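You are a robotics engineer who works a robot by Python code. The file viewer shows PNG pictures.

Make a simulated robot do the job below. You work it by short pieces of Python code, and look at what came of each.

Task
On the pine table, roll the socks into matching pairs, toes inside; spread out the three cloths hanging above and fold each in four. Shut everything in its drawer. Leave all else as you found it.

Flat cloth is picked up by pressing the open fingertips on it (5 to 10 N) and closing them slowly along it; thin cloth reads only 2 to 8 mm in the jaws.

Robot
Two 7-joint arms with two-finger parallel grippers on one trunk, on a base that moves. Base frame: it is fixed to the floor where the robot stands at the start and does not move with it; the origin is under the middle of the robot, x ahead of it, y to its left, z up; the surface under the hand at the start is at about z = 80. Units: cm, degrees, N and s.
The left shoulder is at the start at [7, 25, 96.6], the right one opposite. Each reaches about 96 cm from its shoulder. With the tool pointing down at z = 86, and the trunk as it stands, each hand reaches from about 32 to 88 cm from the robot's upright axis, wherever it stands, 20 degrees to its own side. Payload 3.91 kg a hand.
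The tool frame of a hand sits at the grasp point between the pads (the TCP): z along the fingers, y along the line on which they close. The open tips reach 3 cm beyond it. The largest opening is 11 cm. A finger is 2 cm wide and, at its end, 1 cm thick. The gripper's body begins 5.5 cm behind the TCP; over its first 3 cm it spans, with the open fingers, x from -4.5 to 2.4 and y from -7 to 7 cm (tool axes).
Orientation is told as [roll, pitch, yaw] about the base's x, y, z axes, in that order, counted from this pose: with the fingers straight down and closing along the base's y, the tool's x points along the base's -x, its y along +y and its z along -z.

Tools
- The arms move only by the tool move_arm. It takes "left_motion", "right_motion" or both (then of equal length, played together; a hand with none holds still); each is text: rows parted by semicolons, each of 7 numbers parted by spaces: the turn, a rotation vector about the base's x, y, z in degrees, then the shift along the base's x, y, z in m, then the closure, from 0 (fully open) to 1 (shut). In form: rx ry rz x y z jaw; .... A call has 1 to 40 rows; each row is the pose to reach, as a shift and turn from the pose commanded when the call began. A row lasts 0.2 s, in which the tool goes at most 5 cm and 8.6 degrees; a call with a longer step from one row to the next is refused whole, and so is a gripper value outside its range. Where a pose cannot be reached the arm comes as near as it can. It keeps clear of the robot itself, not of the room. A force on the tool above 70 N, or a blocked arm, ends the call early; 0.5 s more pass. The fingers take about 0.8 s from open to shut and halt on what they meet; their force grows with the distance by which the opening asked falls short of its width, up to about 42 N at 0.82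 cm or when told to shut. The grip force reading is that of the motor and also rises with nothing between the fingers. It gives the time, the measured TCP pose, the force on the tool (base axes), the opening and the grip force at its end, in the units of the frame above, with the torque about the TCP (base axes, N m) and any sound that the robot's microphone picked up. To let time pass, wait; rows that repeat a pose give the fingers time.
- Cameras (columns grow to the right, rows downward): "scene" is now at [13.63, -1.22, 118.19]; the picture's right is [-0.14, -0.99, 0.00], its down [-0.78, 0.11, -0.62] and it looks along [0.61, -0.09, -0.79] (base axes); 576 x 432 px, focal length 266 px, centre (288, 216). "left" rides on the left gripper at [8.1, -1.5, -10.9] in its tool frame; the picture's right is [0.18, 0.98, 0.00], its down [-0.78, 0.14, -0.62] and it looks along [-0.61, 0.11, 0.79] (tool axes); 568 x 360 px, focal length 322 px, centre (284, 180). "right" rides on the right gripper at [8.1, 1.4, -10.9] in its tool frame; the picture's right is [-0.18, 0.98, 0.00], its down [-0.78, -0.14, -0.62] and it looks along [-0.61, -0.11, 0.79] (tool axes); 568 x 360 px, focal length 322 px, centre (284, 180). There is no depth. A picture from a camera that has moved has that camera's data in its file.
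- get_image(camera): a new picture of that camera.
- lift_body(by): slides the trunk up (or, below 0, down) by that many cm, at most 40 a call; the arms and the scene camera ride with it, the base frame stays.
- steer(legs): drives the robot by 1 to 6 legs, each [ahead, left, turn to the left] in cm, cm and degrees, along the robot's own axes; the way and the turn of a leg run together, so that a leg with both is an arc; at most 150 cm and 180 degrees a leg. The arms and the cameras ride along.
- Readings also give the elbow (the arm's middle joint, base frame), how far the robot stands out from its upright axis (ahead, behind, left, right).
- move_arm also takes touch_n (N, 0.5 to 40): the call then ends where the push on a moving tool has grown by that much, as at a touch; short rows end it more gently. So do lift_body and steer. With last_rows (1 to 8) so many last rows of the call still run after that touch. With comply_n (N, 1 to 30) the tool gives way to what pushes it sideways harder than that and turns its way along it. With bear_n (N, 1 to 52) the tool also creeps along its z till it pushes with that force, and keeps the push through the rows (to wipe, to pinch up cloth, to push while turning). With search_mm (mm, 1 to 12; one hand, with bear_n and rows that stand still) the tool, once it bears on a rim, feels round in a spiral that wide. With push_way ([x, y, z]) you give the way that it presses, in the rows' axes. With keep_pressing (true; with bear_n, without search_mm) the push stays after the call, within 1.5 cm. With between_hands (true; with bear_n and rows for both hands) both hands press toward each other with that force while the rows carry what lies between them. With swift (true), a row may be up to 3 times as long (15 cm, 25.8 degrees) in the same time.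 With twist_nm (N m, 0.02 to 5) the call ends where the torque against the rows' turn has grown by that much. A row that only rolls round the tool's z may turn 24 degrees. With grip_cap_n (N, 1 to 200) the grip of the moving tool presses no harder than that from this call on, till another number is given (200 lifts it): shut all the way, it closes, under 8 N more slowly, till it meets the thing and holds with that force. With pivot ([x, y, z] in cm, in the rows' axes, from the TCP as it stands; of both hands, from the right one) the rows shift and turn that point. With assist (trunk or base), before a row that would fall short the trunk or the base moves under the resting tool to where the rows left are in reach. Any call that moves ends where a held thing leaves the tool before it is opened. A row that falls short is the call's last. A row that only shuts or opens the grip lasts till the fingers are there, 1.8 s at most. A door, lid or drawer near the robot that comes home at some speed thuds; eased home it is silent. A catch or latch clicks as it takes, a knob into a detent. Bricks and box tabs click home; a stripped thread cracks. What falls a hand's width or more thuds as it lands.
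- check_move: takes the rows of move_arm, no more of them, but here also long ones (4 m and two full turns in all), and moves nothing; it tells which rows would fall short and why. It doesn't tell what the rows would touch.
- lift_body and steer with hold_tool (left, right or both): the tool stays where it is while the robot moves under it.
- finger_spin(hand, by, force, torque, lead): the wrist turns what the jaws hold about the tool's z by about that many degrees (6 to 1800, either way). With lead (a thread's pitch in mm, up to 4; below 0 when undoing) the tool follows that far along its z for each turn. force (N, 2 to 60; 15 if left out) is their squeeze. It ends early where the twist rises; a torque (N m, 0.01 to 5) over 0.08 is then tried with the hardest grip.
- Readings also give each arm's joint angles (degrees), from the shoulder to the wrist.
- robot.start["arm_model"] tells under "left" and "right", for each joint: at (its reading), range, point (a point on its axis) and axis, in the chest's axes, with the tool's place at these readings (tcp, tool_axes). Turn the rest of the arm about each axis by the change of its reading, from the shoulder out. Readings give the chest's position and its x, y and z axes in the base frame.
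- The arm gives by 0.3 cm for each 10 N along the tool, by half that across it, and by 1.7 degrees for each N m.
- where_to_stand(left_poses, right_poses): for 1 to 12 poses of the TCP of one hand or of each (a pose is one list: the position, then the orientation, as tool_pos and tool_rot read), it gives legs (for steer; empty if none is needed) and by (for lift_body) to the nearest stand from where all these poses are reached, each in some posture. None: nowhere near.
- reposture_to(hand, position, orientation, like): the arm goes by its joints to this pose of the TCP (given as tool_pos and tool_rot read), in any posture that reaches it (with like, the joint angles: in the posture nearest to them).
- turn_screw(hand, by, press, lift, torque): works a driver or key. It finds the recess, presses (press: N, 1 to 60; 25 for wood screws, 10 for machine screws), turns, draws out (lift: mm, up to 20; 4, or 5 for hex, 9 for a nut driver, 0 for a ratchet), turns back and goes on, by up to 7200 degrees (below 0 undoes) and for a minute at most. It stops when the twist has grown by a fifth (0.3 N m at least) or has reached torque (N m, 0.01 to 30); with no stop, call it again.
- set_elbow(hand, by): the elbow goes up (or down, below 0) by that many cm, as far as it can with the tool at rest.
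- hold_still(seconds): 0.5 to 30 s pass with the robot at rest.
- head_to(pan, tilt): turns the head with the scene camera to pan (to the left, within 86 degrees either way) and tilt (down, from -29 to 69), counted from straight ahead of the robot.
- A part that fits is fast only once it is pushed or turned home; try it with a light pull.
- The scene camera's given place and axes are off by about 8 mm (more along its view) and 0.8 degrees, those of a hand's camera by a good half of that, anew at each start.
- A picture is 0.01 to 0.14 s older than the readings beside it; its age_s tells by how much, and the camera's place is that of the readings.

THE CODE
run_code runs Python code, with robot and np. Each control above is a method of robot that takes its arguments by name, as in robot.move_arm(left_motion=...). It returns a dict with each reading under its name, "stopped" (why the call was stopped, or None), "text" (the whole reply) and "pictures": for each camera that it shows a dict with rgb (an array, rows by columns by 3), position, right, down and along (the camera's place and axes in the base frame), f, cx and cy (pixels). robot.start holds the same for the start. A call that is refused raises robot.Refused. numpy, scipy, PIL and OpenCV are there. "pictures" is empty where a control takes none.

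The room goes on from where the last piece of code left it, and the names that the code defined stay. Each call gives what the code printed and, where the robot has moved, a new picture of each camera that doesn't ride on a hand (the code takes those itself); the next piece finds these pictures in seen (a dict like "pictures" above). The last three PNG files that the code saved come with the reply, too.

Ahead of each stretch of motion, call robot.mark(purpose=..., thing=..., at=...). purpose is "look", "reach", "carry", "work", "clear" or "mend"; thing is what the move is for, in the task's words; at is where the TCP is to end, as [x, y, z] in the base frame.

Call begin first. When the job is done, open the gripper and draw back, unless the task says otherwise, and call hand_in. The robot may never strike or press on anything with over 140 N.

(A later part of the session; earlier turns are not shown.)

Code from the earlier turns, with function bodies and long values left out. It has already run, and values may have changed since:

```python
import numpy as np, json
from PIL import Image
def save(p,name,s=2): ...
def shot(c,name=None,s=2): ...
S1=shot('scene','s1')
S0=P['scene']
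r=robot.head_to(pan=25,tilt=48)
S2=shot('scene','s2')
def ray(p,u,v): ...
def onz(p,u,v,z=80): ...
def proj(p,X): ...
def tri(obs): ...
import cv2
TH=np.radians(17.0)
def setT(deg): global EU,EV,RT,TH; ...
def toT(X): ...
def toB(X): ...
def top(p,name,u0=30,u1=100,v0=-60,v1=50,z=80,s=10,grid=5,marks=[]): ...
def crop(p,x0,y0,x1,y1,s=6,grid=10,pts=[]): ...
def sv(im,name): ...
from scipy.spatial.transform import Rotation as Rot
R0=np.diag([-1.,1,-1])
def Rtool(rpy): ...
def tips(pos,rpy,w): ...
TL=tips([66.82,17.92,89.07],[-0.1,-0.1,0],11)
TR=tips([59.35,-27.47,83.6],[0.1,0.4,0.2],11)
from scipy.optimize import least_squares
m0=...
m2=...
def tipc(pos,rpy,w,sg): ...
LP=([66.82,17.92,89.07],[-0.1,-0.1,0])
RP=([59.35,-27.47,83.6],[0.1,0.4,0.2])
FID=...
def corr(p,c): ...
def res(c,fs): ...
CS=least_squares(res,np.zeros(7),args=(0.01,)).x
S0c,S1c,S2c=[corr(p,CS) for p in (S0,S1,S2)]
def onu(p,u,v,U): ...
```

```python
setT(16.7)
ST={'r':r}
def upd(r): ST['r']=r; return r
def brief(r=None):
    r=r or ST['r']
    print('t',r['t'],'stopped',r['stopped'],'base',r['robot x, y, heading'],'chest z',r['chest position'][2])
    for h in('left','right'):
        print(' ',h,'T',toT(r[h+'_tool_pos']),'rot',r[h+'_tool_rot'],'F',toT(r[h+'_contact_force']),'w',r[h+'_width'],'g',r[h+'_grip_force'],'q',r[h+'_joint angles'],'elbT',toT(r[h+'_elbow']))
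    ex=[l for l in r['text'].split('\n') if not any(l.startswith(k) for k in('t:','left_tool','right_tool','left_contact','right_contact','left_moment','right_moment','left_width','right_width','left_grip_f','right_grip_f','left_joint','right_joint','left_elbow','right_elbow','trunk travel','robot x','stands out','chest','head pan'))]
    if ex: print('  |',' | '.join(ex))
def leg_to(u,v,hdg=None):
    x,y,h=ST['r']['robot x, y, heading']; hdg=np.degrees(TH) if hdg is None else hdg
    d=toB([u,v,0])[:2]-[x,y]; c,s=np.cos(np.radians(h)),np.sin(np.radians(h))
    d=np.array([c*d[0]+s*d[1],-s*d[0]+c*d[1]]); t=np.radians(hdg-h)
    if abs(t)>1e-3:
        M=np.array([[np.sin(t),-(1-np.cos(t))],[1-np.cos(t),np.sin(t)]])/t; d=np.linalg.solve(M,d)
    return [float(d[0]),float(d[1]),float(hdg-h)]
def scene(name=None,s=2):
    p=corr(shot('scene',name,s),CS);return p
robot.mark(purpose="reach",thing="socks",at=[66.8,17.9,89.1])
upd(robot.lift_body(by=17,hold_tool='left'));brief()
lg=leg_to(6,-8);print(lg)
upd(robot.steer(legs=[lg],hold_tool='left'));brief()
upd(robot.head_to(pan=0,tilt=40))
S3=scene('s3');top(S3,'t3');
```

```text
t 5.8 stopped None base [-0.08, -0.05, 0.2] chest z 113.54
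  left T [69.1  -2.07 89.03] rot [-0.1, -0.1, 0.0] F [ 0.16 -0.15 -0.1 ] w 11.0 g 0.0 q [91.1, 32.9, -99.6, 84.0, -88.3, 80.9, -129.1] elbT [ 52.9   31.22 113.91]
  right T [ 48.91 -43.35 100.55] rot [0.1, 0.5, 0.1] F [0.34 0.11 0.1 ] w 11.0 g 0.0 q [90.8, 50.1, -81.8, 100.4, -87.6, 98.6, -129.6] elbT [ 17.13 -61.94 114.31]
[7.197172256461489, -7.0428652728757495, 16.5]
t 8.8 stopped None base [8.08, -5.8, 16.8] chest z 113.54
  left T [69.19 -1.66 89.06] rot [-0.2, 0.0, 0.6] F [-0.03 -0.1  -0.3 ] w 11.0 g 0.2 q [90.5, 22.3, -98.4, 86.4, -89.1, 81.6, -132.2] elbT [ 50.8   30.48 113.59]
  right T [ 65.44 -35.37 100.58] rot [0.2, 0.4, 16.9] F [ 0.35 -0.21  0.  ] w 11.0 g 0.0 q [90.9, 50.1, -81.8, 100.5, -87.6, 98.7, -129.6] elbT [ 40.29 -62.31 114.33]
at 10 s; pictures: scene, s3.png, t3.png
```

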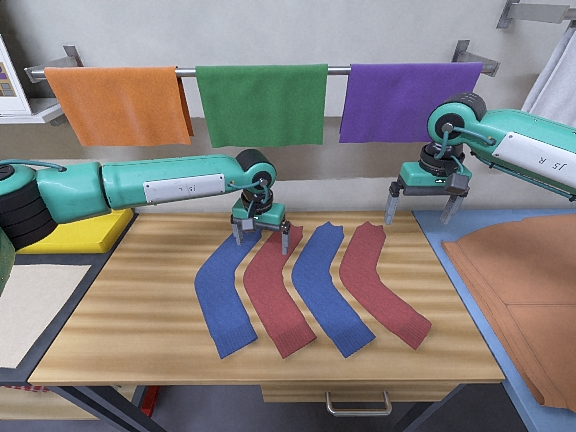

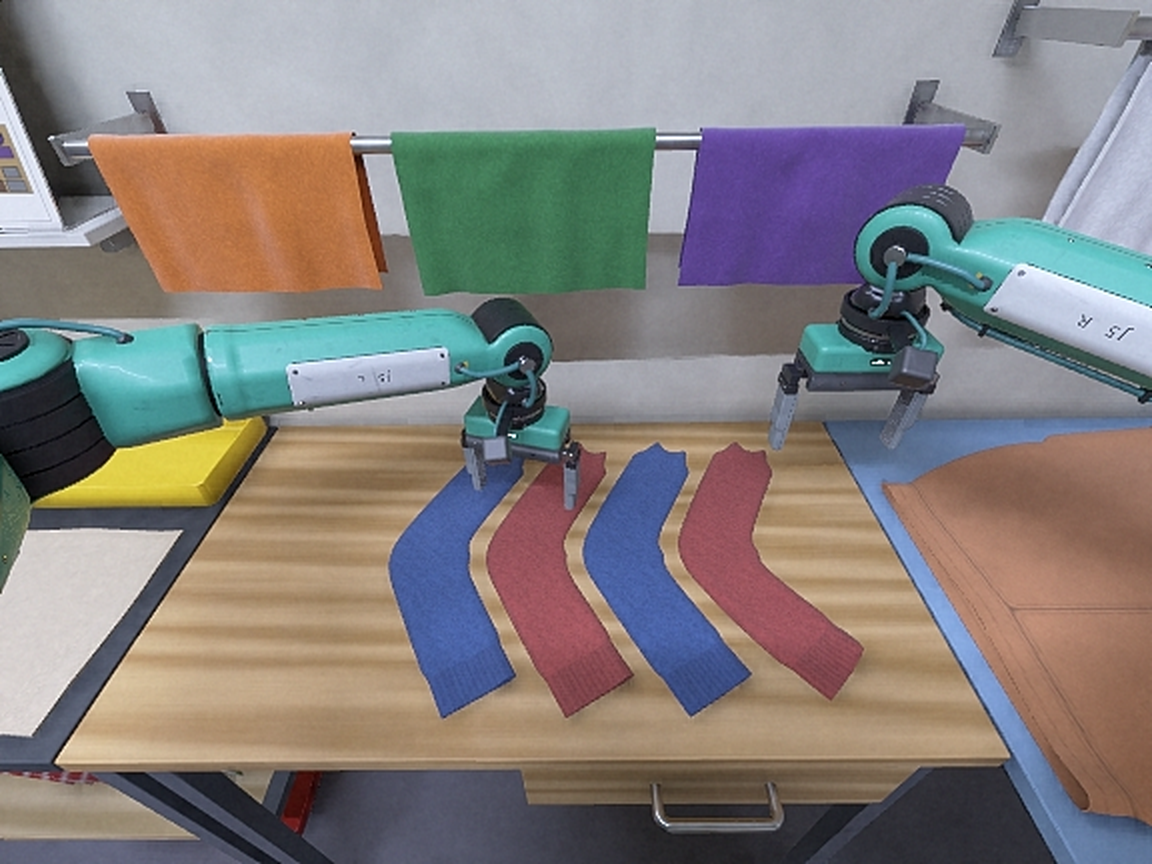

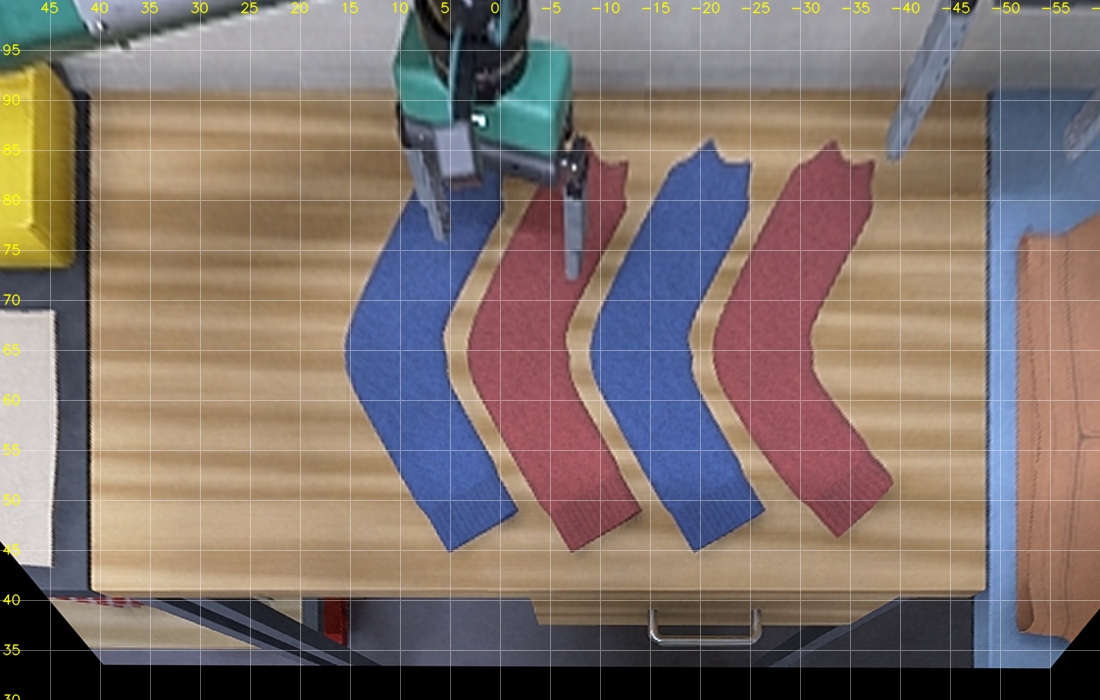

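```python
def T2(a,pa,b,pb): 
    X,e=tri([(a,pa[0]/2,pa[1]/2),(b,pb[0]/2,pb[1]/2)]);return toT(X),e
for n,a,b in [('orange TL',(338,279),(89,137)),('orange TR',(543,275),(351,134)),('orange BL',(350,404),(164,292)),('orange BR',(543,407),(382,289)),('orange backR',(547,395),(387,271)),
 ('green TL',(576,275),(391,133)),('green TR',(810,270),(655,129)),('green BL',(579,414),(426,295)),('green BR',(799,415),(645,289)),
 ('purple TL',(855,269),(702,129)),('purple TR',(1126,265),(964,126)),('purple BL',(834,413),(681,285)),
 ('wallplate L',(366,264),(127,91)),('wallplate R',(1072,250),(940,80))]:
    print(n,*T2(S1c,a,S3,b))
for n,a,b in [('drawer BL',(435,560),(528,803)),('handle L',(553,481),(656,787)),('handle R',(657,440),(772,787)),('bar L',(566,504),(662,827)),('bar R',(669,466),(778,826)),('corner FR',(835,325),(1008,757))]:
    print(n,*T2(S0c,a,S3,b))
```

```text
orange TL [ 78.73  37.24 125.07] [array([0.3, 0.2]), array([-0.5, -0.2])]
orange TR [ 77.95  12.2  125.16] [array([-0.,  0.]), array([0., 0.])]
orange BL [ 77.18  36.74 110.22] [array([0.1, 0.1]), array([-0.2, -0.1])]
orange BR [ 76.41  12.37 110.58] [array([-0.4, -0.2]), array([0.4, 0.3])]
orange backR [ 79.22  12.42 111.43] [array([-0.2, -0.2]), array([0.3, 0.2])]
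green TL [ 78.29   8.57 125.12] [array([-0.1, -0.1]), array([0.1, 0.1])]
green TR [ 78.04 -15.91 125.23] [array([-0.2, -0.1]), array([0.2, 0.1])]
green BL [ 77.22   8.16 109.56] [array([0.3, 0.2]), array([-0.3, -0.2])]
green BR [ 76.85 -15.94 110.12] [array([-0., -0.]), array([0., 0.])]
purple TL [ 77.74 -20.18 125.24] [array([-0.1, -0.1]), array([0.2, 0.1])]
purple TR [ 77.63 -44.15 125.21] [array([-0.8, -0.2]), array([0.7, 0.3])]
purple BL [ 77.83 -19.91 110.15] [array([0.4, 0.2]), array([-0.4, -0.2])]
wallplate L [ 90.19  39.84 127.33] [array([0.2, 0.2]), array([-0.4, -0.2])]
wallplate R [ 90.37 -47.69 127.33] [array([-0.2, -0.1]), array([0.2, 0.1])]
drawer BL [41.92 -2.55 64.37] [array([-0.4,  0.1]), array([0.4, 0.1])]
handle L [ 41.47 -16.3   71.09] [array([ 0.2, -0. ]), array([-0.2, -0. ])]
handle R [ 41.34 -28.33  71.3 ] [array([ 0.1, -0. ]), array([-0.1, -0. ])]
bar L [ 37.77 -16.23  72.27] [array([ 0.8, -0.1]), array([-0.8, -0.3])]
bar R [ 38.17 -28.07  70.74] [array([ 0.5, -0. ]), array([-0.5, -0.3])]
corner FR [ 41.12 -48.31  79.89] [array([-0.1, -0. ]), array([0.1, 0.1])]
at 10 s; pictures: none, as the robot has not moved
```

```python
from scipy.interpolate import PchipInterpolator
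def rz(a): return Rot.from_euler('z',a,degrees=True).as_matrix()
def rax(ax,a): ax=np.asarray(ax,float); return Rot.from_rotvec(np.radians(a)*ax/np.linalg.norm(ax)).as_matrix()
def ori(psi=0,lean=0,toward=180):
    """table-frame tool orientation: yaw psi, wrist leaned by `lean` deg toward table-frame azimuth `toward`"""
    d=np.array([np.cos(np.radians(toward)),np.sin(np.radians(toward)),0])
    return rax(np.cross([0,0,1],d),lean)@rz(psi)@R0
def cur(h):
    r=ST['r'];return toT(r[h+'_tool_pos']),RT.T@Rtool(r[h+'_tool_rot'])
WC={'left':11.,'right':11.}
def tip(p,R,d=3.0): return np.asarray(p,float)-R[:,2]*d   # TCP for a given fingertip centre
def plan(L=None,R=None,v=4.0,w=7.5,ease=True,minrows=None,wv=2.5):
    W={h:x for h,x in(('left',L),('right',R)) if x}
    n=len(next(iter(W.values())));K={}
    for h,x in W.items():
        assert len(x)==n
        p0,Rr=cur(h);ps=[p0];Rs=[Rr];ws=[WC[h]]
        for q in x:
            ps.append(np.asarray(q[0],float) if q[0] is not None else ps[-1]);Rs.append(q[1] if q[1] is not None else Rs[-1]);ws.append(q[2] if len(q)>2 and q[2] is not None else ws[-1])
        K[h]=(np.array(ps),Rs,np.array(ws,float))
    dur=np.zeros(n)
    for h,(ps,Rs,ws) in K.items():
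        for i in range(n):
            dur[i]=max(dur[i],np.linalg.norm(ps[i+1]-ps[i])/v,np.degrees(Rot.from_matrix(Rs[i+1]@Rs[i].T).magnitude())/w,abs(ws[i+1]-ws[i])/wv,0.3 if minrows is None else minrows[i])
    t=np.r_[0,np.cumsum(dur)];N=int(np.ceil(t[-1]+(1 if ease else 0)))
    while True:
        if ease and N>2:
            wt=np.ones(N);wt[0]=0.55;wt[-1]=0.45
        else: wt=np.ones(N)
        ts=np.cumsum(wt)/wt.sum()*t[-1];out={};ok=True
        for h,(ps,Rs,ws) in K.items():
            Pp=PchipInterpolator(t,ps)(ts);Wd=np.interp(ts,t,ws);RR=[]
            for s in ts:
                i=min(np.searchsorted(t,s,'right')-1,n-1);f=(s-t[i])/(t[i+1]-t[i])
                RR.append(Rot.from_rotvec(f*Rot.from_matrix(Rs[i+1]@Rs[i].T).as_rotvec()).as_matrix()@Rs[i])
            out[h]=list(zip(Pp,RR,Wd))
            pp=np.vstack([ps[0],Pp]);ra=[Rs[0]]+RR
            if np.linalg.norm(np.diff(pp,axis=0),axis=1).max()>4.9 or max(np.degrees(Rot.from_matrix(ra[i+1]@ra[i].T).magnitude()) for i in range(N))>8.45: ok=False
        if ok: return out
        N+=1
def rows(h,seq):
    p0,Rr=cur(h);o=[]
    for p,R,w in seq:
        rv=toB(np.degrees(Rot.from_matrix(R@Rr.T).as_rotvec()));d=toB(np.asarray(p)-p0)/100
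        o.append(' '.join('%.3f'%x for x in rv)+' '+' '.join('%.5f'%x for x in d)+' %.4f'%np.clip(1-w/11,0,1))
    return '; '.join(o)
def clear(pl):
    """least clearance of wrist and gripper body to wall, table and hanging cloths/rail"""
    o={}
    for h,seq in pl.items():
        a=b=c=99
        for p,R,w in seq:
            box=np.array([p+R@[x,y,z] for x in(-4.5,2.4) for y in(-7,7) for z in(-5.5,-8.5)]+[p+R@[x,y,z] for x in(7,10) for y in(-3,3) for z in(-9.5,-13.5)])
            wr=p-19*R[:,2]
            a=min(a,90.5-box[:,0].max(),90.5-wr[0]-5.5);b=min(b,box[:,2].min()-80,wr[2]-5.5-80)
            for q,rad in [(wr,5.2)]+[(x,0) for x in box]:
                c=min(c,np.hypot(max(76.5-q[0],0,q[0]-80),max(110-q[2],0,q[2]-125.3))-rad)
        o[h]=dict(wall=round(a,1),table=round(b,1),rail=round(c,1),n=len(seq))
    return o
def chk(pl):
    print(clear(pl))
    r=robot.check_move(**{h+'_motion':rows(h,s[:40]) for h,s in pl.items()});print(r['text'])
def run(pl,quiet=False,**kw):
    N=len(next(iter(pl.values())))
    for i in range(0,N,40):
        r=upd(robot.move_arm(**{h+'_motion':rows(h,s[i:i+40]) for h,s in pl.items()},**kw))
        for h,s in pl.items(): WC[h]=float(s[i:i+40][-1][2])
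        if r['stopped']: break
    if not quiet or r['stopped']: brief()
    return r
def mark(purpose,thing,at): robot.mark(purpose=purpose,thing=thing,at=[round(float(x),1) for x in toB(at)])
def hand(h,name=None,s=2): return shot(h,name,s)
gT=np.array([80.3,-18.9]);gC=np.array([50.2,-20.2])
RL=ori(62);RR_=ori(-62)
pl=plan(L=[([71,-13,87.5],ori(35),7),([77.5,-18,85.3],ori(58),4.5),([*gT,84.3],RL,4.5)],R=[([56,-27,93],ori(-35),7),([50.8,-20.8,87],ori(-58),4.5),([*gC,84.3],RR_,4.5)])
chk(pl)
```

```text
{'left': {'wall': np.float64(1.9), 'table': np.float64(9.8), 'rail': np.float64(-0.0), 'n': 12}, 'right': {'wall': np.float64(20.1), 'table': np.float64(9.8), 'rail': np.float64(6.4), 'n': 12}}
every row is in reach
at 10 s; pictures: scene
```

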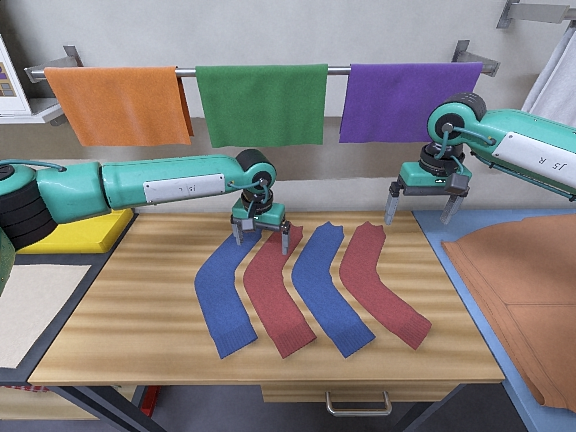

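```python
pl=plan(L=[([71,-13,86.5],ori(35),7),([77.5,-18,84.8],ori(58),4.5),([*gT,84.2],RL,4.5)],R=[([56,-27,93],ori(-35),7),([50.8,-20.8,87],ori(-58),4.5),([*gC,84.2],RR_,4.5)])
mark("reach","blue sock",[*gT,83.2])
run(pl)
HL=hand('left','l');HR=hand('right','r');S=scene('s')
```

```text
t 13.6 stopped None base [8.07, -5.8, 16.8] chest z 113.43
  left T [ 80.46 -19.01  84.11] rot [0.1, -0.2, 78.8] F [0.09 0.29 0.2 ] w 4.5 g 0.0 q [82.8, -19.4, -97.2, 18.1, -87.9, 82.0, -80.1] elbT [ 49.86   1.97 108.51]
  right T [ 50.16 -20.16  84.38] rot [-0.2, 0.1, -45.3] F [ 0.03  0.1  -0.2 ] w 4.5 g 0.1 q [75.5, 39.2, -90.6, 123.4, -104.8, 88.1, -33.5] elbT [ 44.31 -56.63 105.4 ]
  | left joints allow a turn about the tool's z of: [90.0, -250.0] | right joints allow a turn about the tool's z of: [210.0, -140.0]
at 14 s; pictures: scene, l.png, r.png, s.png
```

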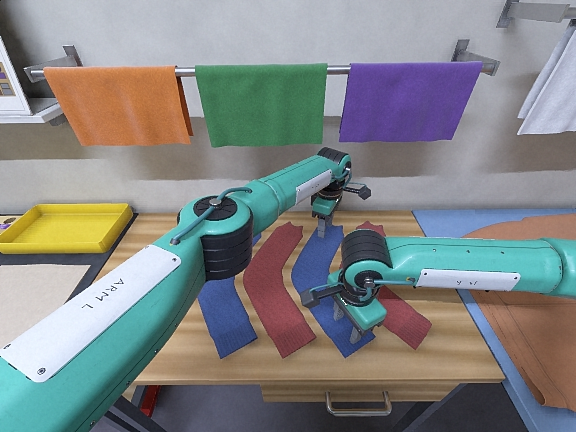

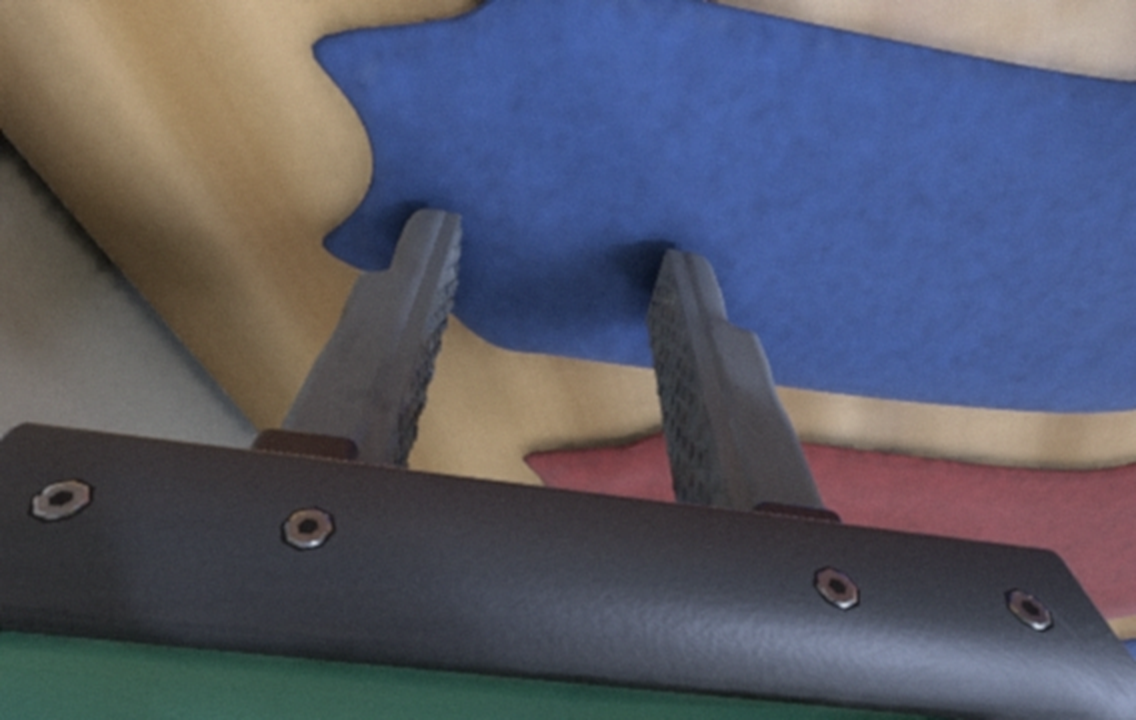

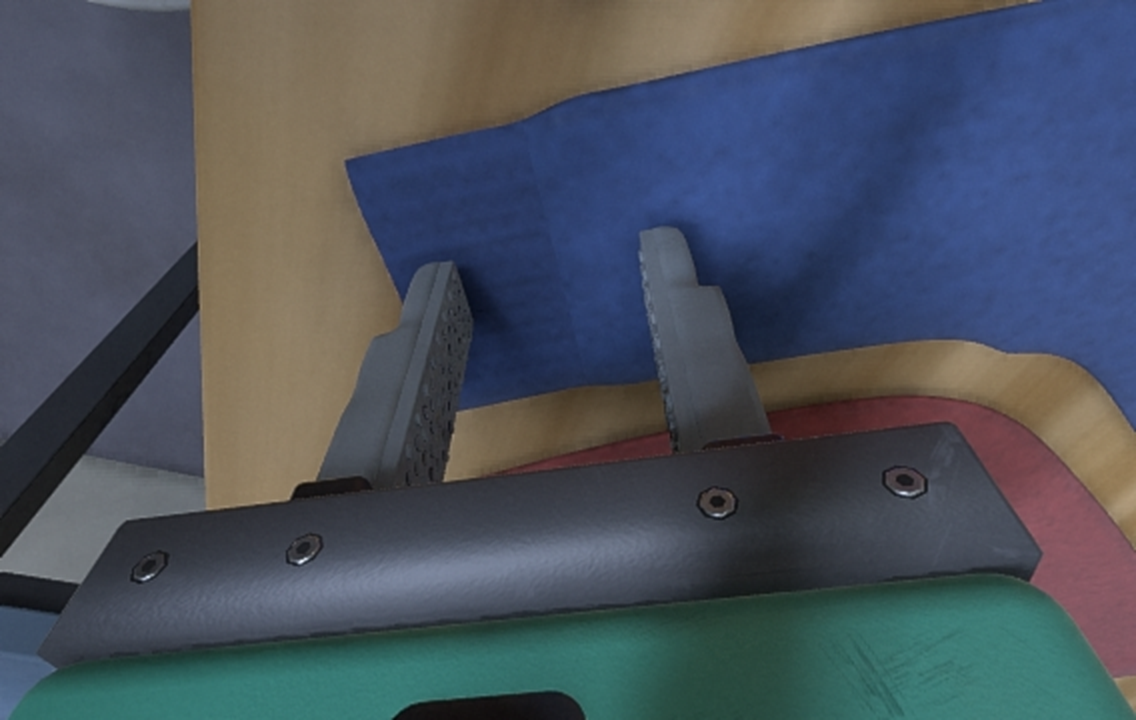

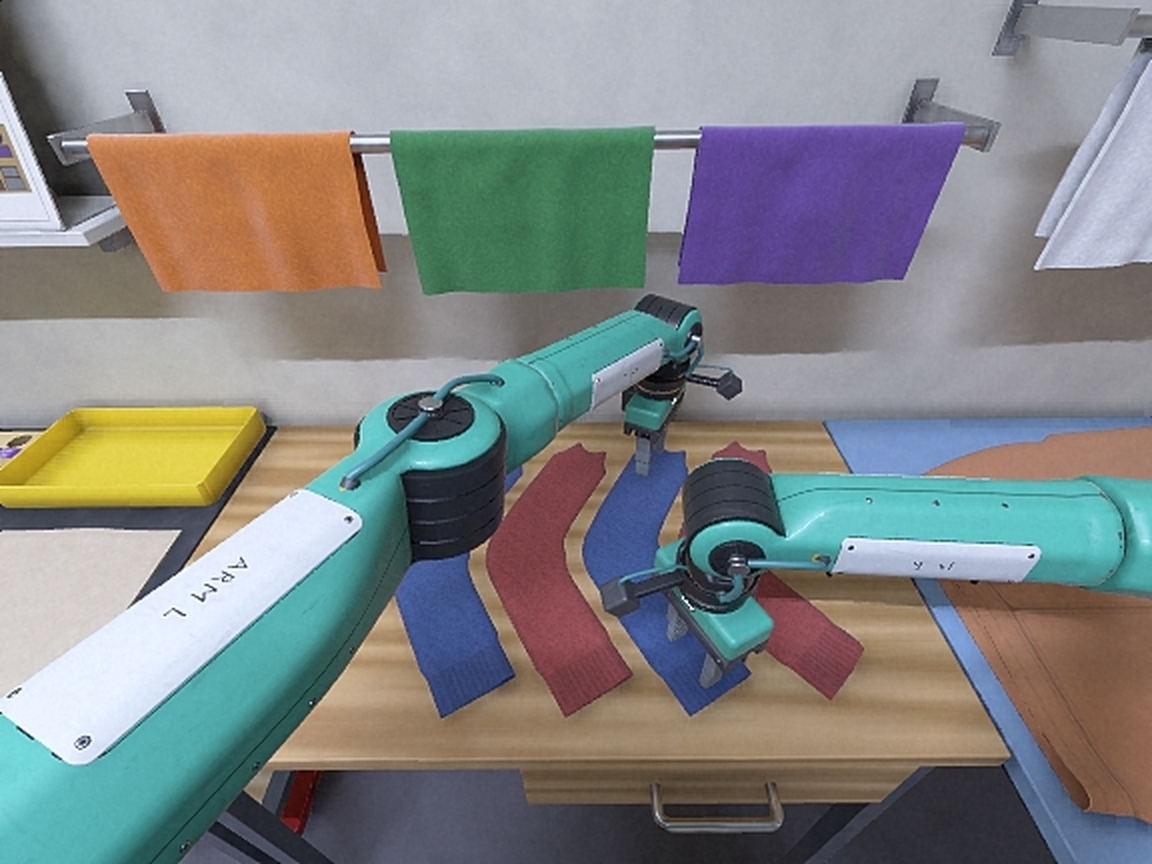

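```python
def still(hs,ws):
    return {h:[(*cur(h),w) for w in (ws[h] if isinstance(ws,dict) else ws)] for h in hs}
mark("reach","blue sock",[*gT,83.2])
run(still(['left','right'],[4.5]*5),bear_n=7)
run(still(['left','right'],[3.8,3.1,2.4,1.7,1.0,0,0]),bear_n=7)
HL=hand('left','l');HR=hand('right','r')
```

```text
t 14.9 stopped None base [8.07, -5.8, 16.8] chest z 113.43
  left T [ 80.45 -19.02  83.38] rot [0.0, -0.3, 78.7] F [-0.63  1.02  6.8 ] w 4.5 g 0.0 q [81.9, -20.7, -97.3, 15.4, -88.1, 81.4, -81.5] elbT [ 49.41   1.14 108.  ]
  right T [ 50.12 -20.09  83.41] rot [-0.1, 0.0, -45.3] F [ 0.8  -1.49  6.7 ] w 4.5 g 0.0 q [74.6, 39.1, -91.2, 122.9, -106.1, 87.5, -33.7] elbT [ 44.24 -56.5  104.79]
  | left_mean force: [-0.19, 0.33, 2.59] | right_mean force: [0.44, -0.12, 1.17] | left joints allow a turn about the tool's z of: [90.0, -250.0] | right joints allow a turn about the tool's z of: [220.0, -140.0]
t 22.3 stopped None base [8.07, -5.8, 16.8] chest z 113.41
  left T [ 80.47 -19.06  83.4 ] rot [0.2, 0.1, 78.5] F [-1.37  0.31  6.8 ] w 0.4 g 42.3 q [81.8, -21.6, -97.1, 13.4, -87.8, 81.6, -82.9] elbT [ 49.16   0.6  107.99]
  right T [ 50.15 -20.1   83.43] rot [0.2, 0.1, -45.3] F [0.72 1.35 6.6 ] w 0.38 g 11.1 q [74.5, 39.3, -91.1, 123.0, -106.3, 87.2, -33.7] elbT [ 44.16 -56.68 104.79]
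  | left_mean force: [-1.07, -0.12, 6.82] | right_mean force: [0.65, 0.65, 6.7] | left joints allow a turn about the tool's z of: [90.0, -250.0] | right joints allow a turn about the tool's z of: [220.0, -140.0]
at 22 s; pictures: scene, l.png, r.png
```

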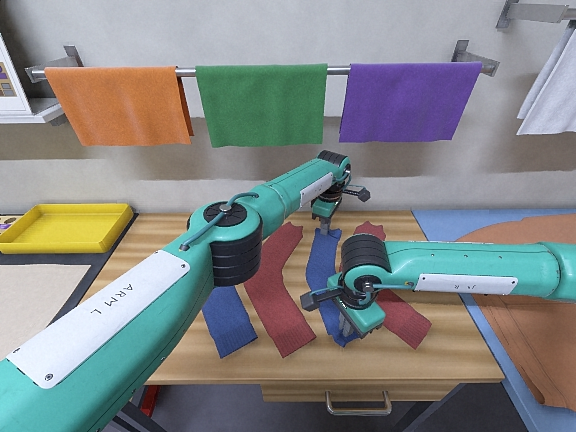

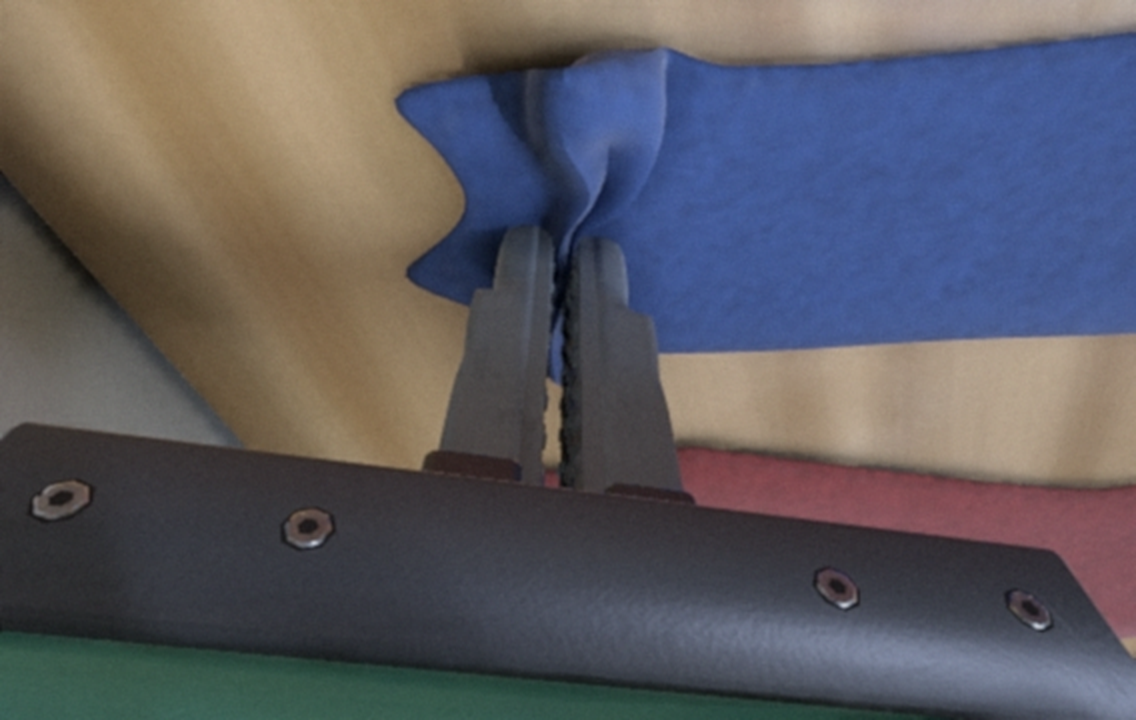

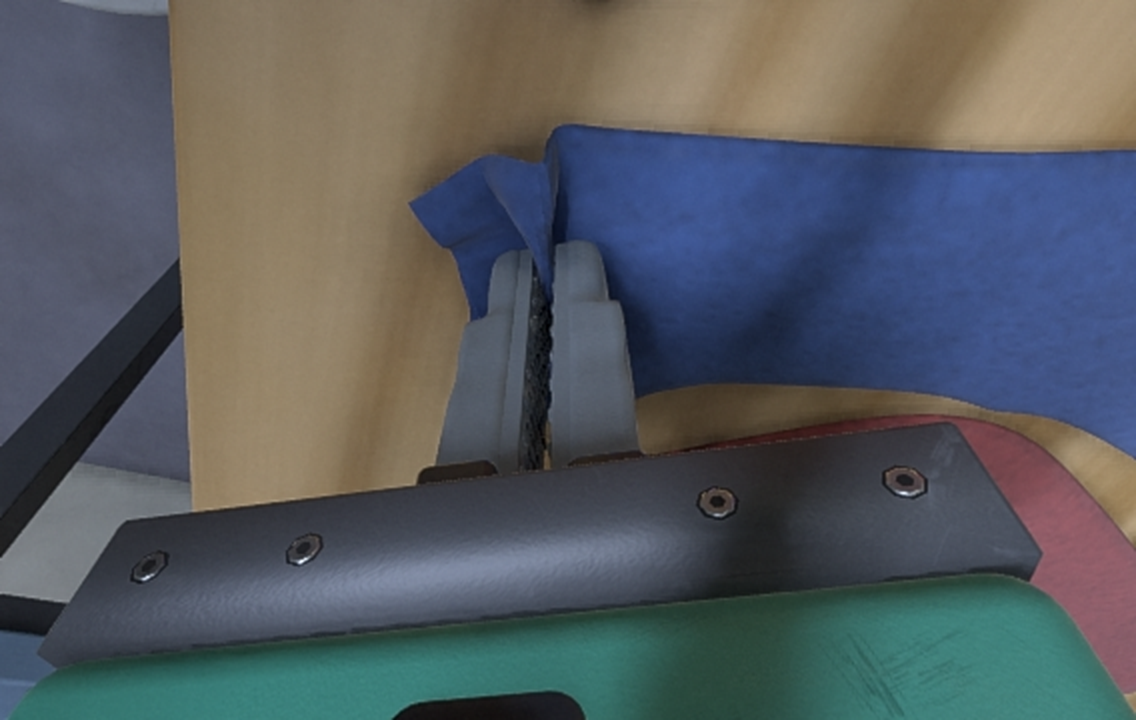

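```python
def tw(p,R,w=None): return (tip(p,R),R,w)
Ra=ori(62,14,170);Rb=ori(62,26,170)
mark("carry","blue sock",[79,8,92])
pl=plan(L=[tw([79.6,-18.3,84.5],Ra),tw([79.2,-12,89.5],Rb),tw([79.2,7.5,89.8],Rb)],R=[tw([49.6,-19.4,84.5],RR_),tw([49.2,-13,89.5],RR_),tw([49.2,6.5,89.8],RR_)],v=3.2)
print(clear(pl));run(pl)
HL=hand('left','l');HR=hand('right','r');S=scene('s')
```

```text
{'left': {'wall': np.float64(2.6), 'table': np.float64(9.6), 'rail': np.float64(-0.7), 'n': 12}, 'right': {'wall': np.float64(32.2), 'table': np.float64(10.1), 'rail': np.float64(20.9), 'n': 12}}
t 25.9 stopped None base [8.07, -5.8, 16.8] chest z 113.56
  left T [77.65  8.07 92.28] rot [-25.0, -7.8, 80.6] F [-0.3  0.4 -0.5] w 0.4 g 41.7 q [96.5, 34.6, -105.3, 91.7, -106.3, 61.2, -54.4] elbT [ 46.98  38.32 116.9 ]
  right T [49.12  6.57 92.43] rot [-0.2, -0.2, -45.3] F [ 1.39  0.11 -0.1 ] w 0.38 g 11.2 q [83.0, -1.0, -86.5, 99.0, -96.5, 94.9, -18.6] elbT [ 52.74 -30.23 108.9 ]
  | left joints allow a turn about the tool's z of: [120.0, -260.0] | right joints allow a turn about the tool's z of: [190.0, -150.0]
at 26 s; pictures: scene, l.png, r.png, s.png
```

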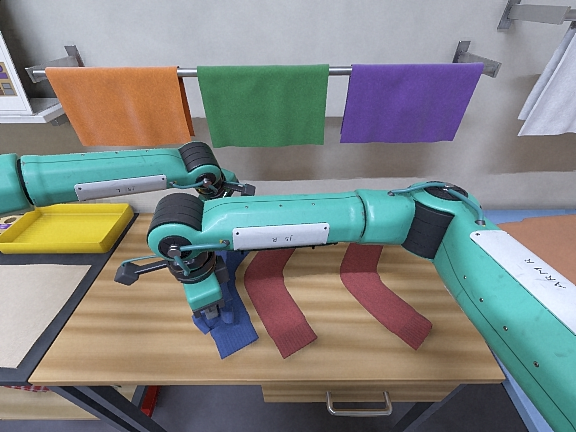

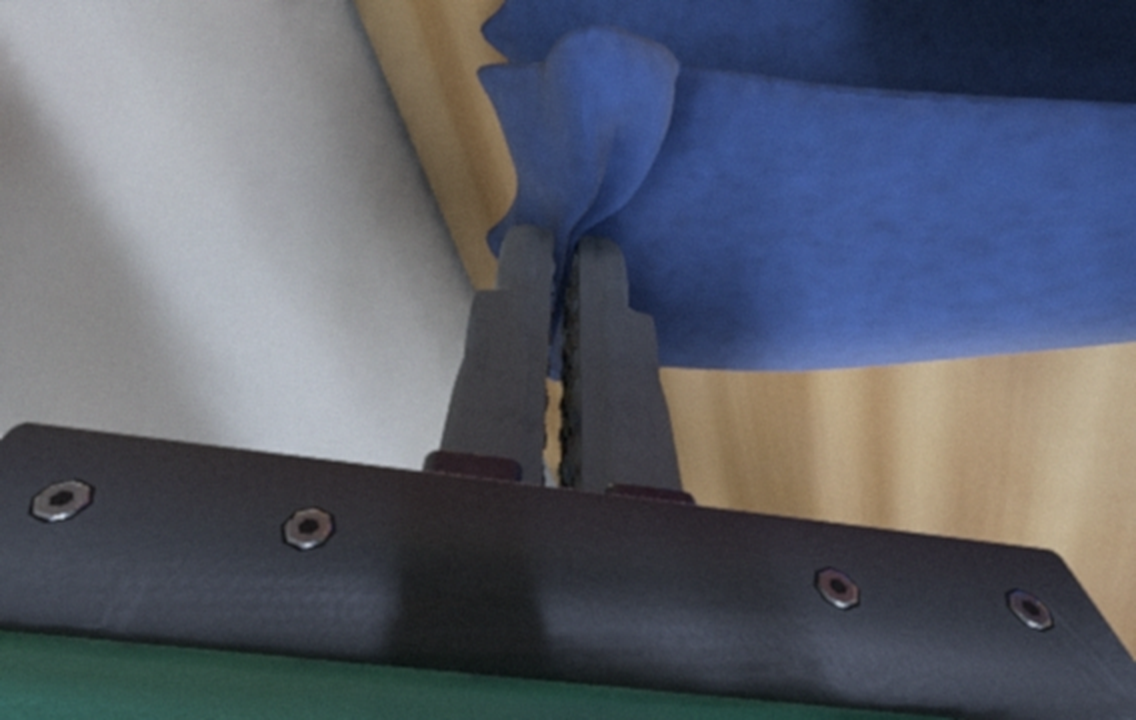

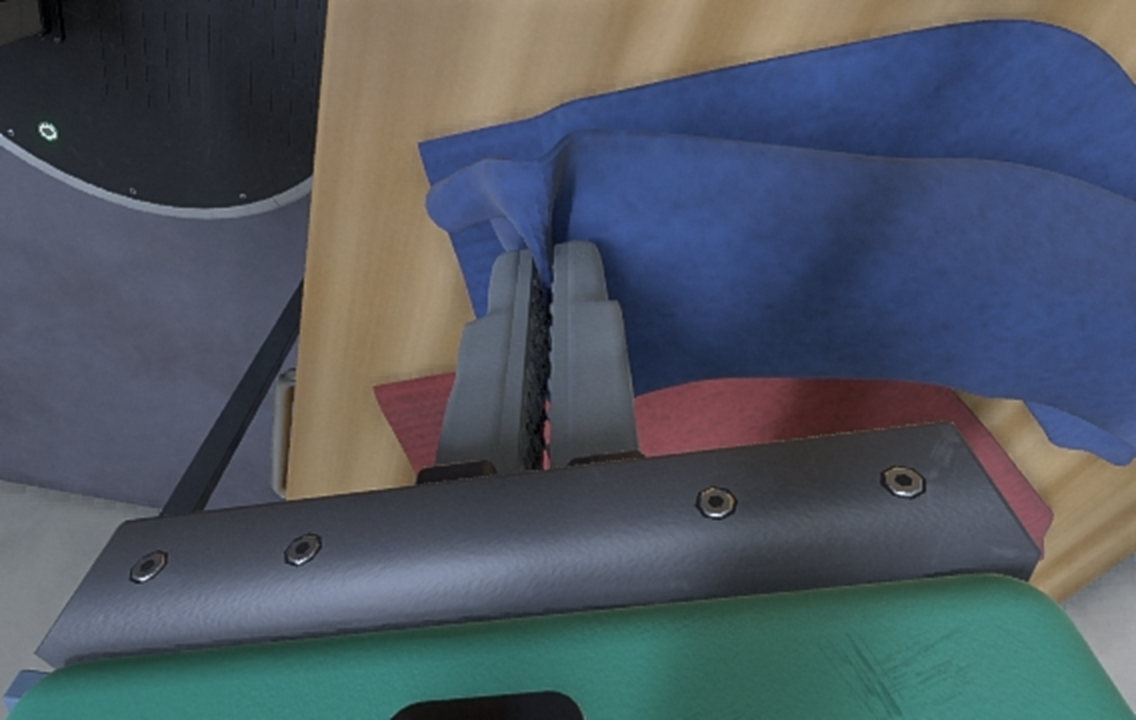

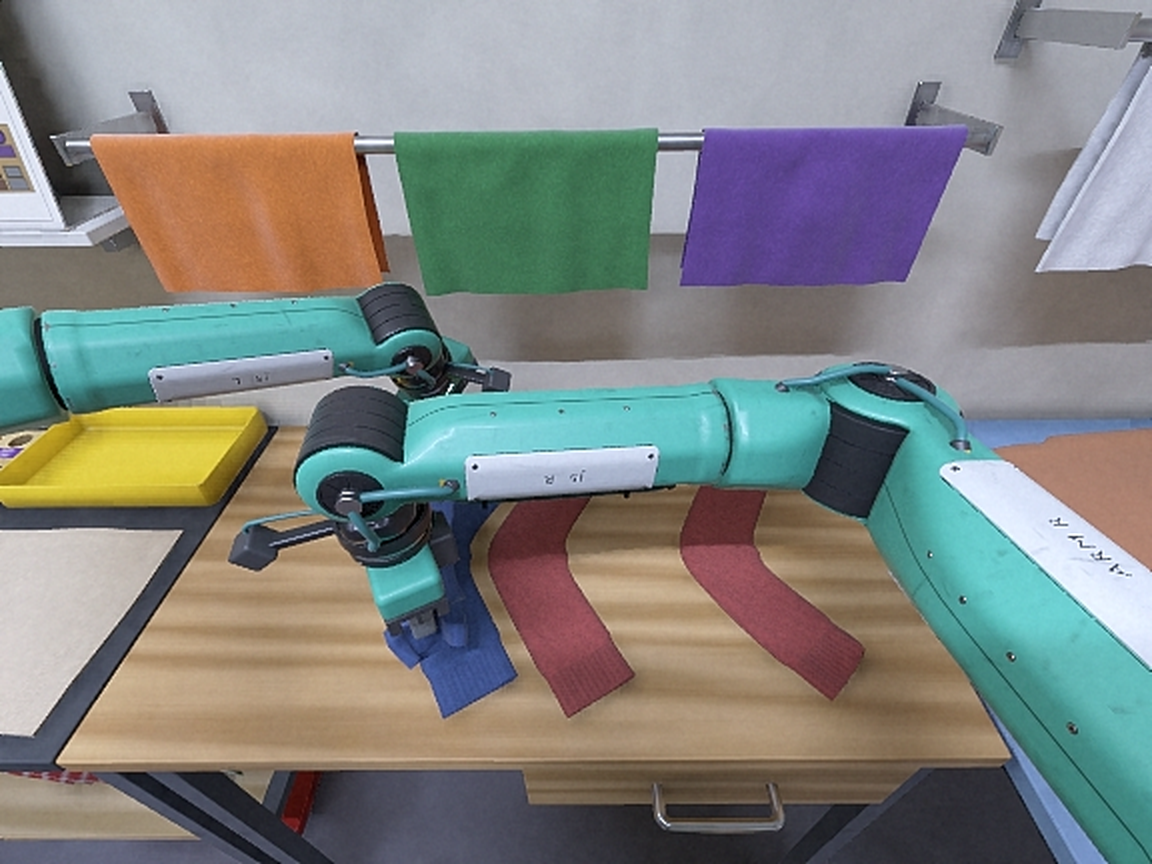

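```python
mark("carry","blue sock",[80.3,5.5,84])
pl=plan(L=[tw([79.6,9.3,86],ori(62,20,170)),tw([80.0,7.6,82.8],ori(62,8,170)),tw([80.2,5.6,81.2],RL)],R=[tw([49.8,8.1,86],RR_),tw([50.2,6.3,82.8],RR_),tw([50.4,4.3,81.2],RR_)],v=2.0,w=5)
print(clear(pl));run(pl)
HL=hand('left','l');HR=hand('right','r');S=scene('s')
```

```text
{'left': {'wall': np.float64(2.0), 'table': np.float64(9.7), 'rail': np.float64(-0.3), 'n': 7}, 'right': {'wall': np.float64(31.8), 'table': np.float64(9.7), 'rail': np.float64(21.4), 'n': 7}}
t 27.9 stopped None base [8.07, -5.8, 16.8] chest z 113.56
  left T [80.16  5.5  84.2 ] rot [-0.1, -0.3, 78.9] F [-0.41  0.02  0.7 ] w 0.4 g 41.9 q [88.3, 18.6, -103.8, 61.3, -85.0, 76.5, -75.5] elbT [ 51.55  28.07 111.9 ]
  right T [50.37  4.24 84.21] rot [-0.1, -0.1, -45.3] F [1.   0.54 0.1 ] w 0.38 g 10.5 q [77.5, 2.7, -92.9, 98.7, -103.0, 88.7, -21.4] elbT [ 52.17 -32.77 104.81]
  | left joints allow a turn about the tool's z of: [90.0, -250.0] | right joints allow a turn about the tool's z of: [200.0, -150.0]
at 28 s; pictures: scene, l.png, r.png, s.png
```

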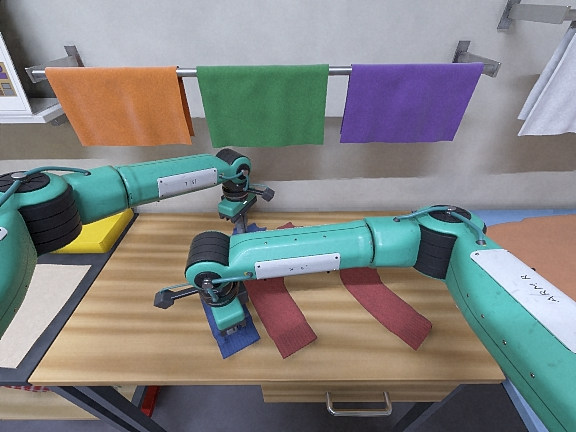

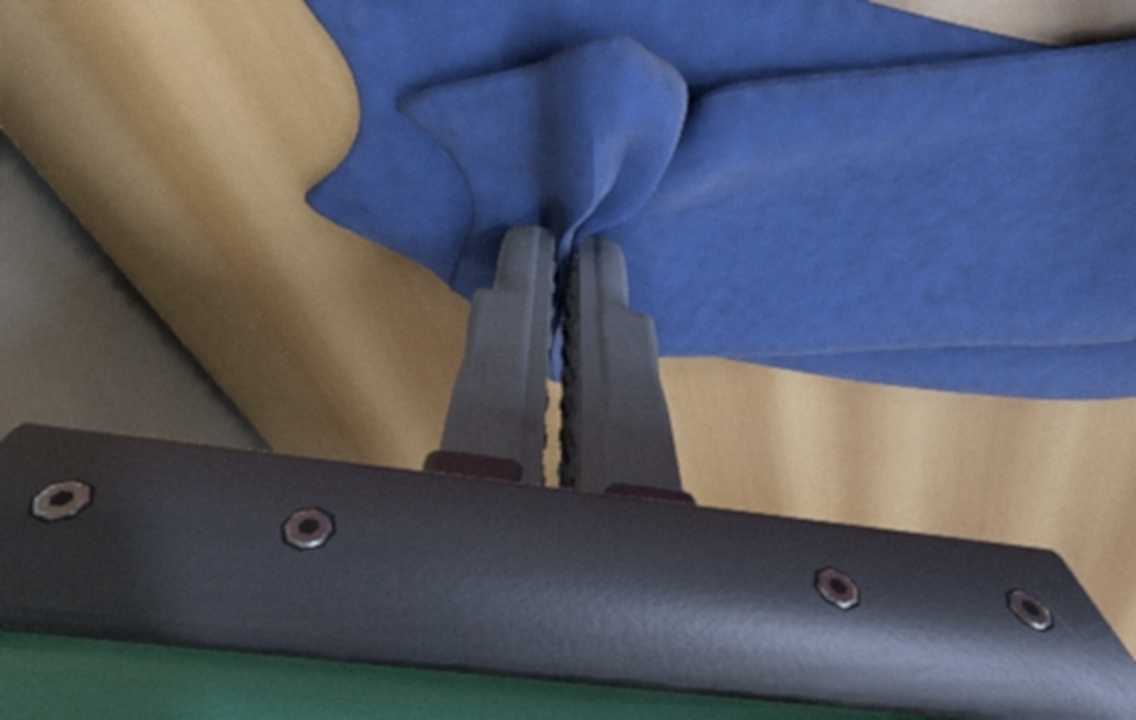

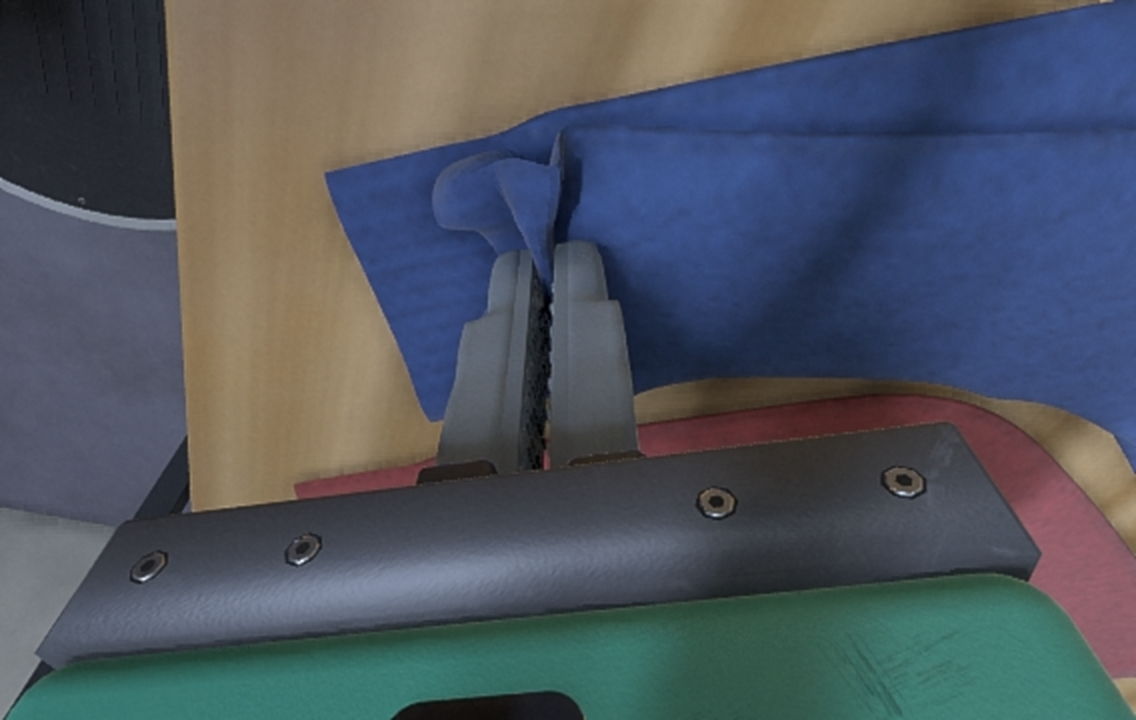

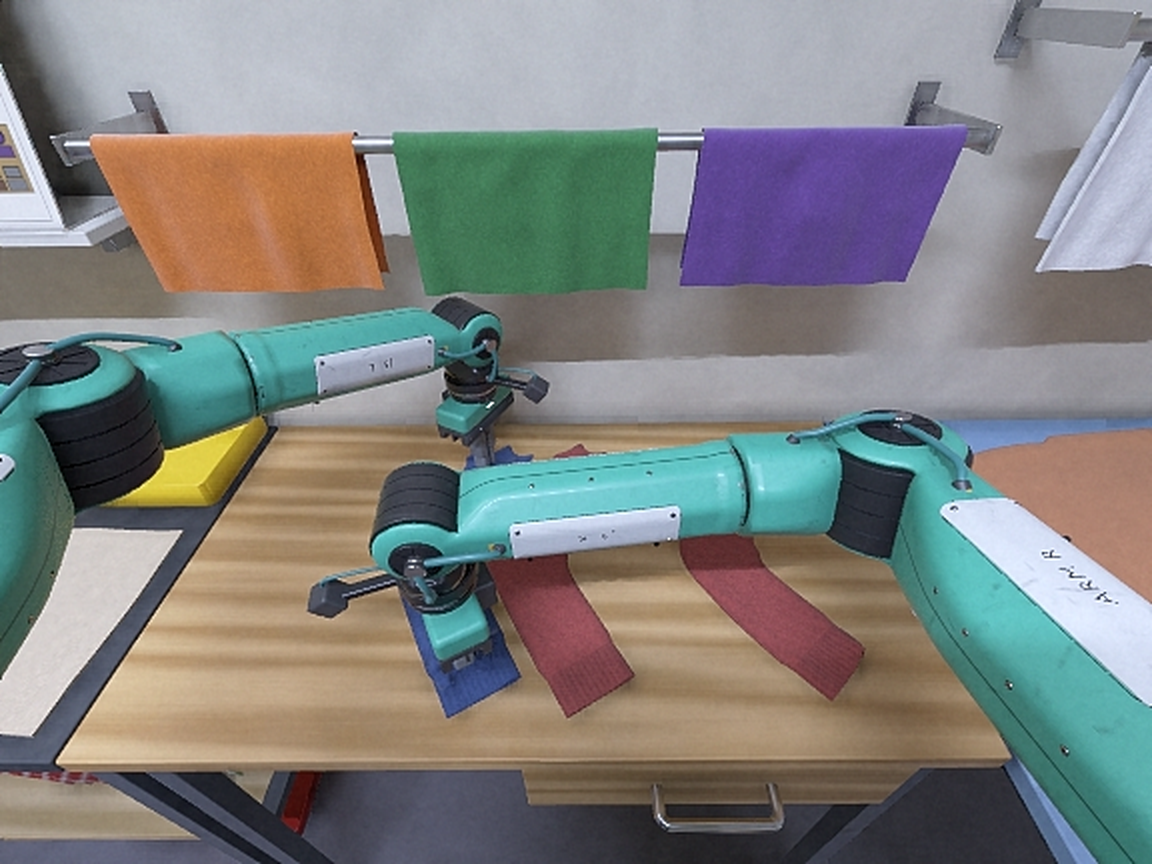

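```python
mark("clear","blue sock",[80.3,5.3,83.7])
pl=plan(L=[([80.3,5.2,83.85],RL,0)],R=[([50.3,4.2,83.85],RR_,0)],ease=False)
for h in pl: pl[h]+= [(pl[h][-1][0],pl[h][-1][1],w) for w in (2.3,4.8)]
run(pl,bear_n=2)
HL=hand('left','l');HR=hand('right','r')
```

```text
t 29.4 stopped None base [8.07, -5.8, 16.8] chest z 113.56
  left T [80.36  5.19 83.64] rot [0.2, 0.4, 78.5] F [0.13 0.79 0.9 ] w 4.78 g 0.1 q [87.5, 17.9, -103.5, 59.8, -84.5, 76.4, -76.8] elbT [ 51.72  27.62 111.51]
  right T [50.26  4.18 83.79] rot [0.0, 0.3, -45.3] F [ 0.21 -0.69  1.6 ] w 4.75 g 0.0 q [77.1, 2.9, -93.1, 98.9, -103.4, 88.1, -21.4] elbT [ 52.11 -32.98 104.5 ]
  | left_mean force: [0.27, 0.29, 0.52] | right_mean force: [0.16, 0.01, 1.3] | left joints allow a turn about the tool's z of: [90.0, -250.0] | right joints allow a turn about the tool's z of: [200.0, -150.0]
at 30 s; pictures: scene, l.png, r.png
```

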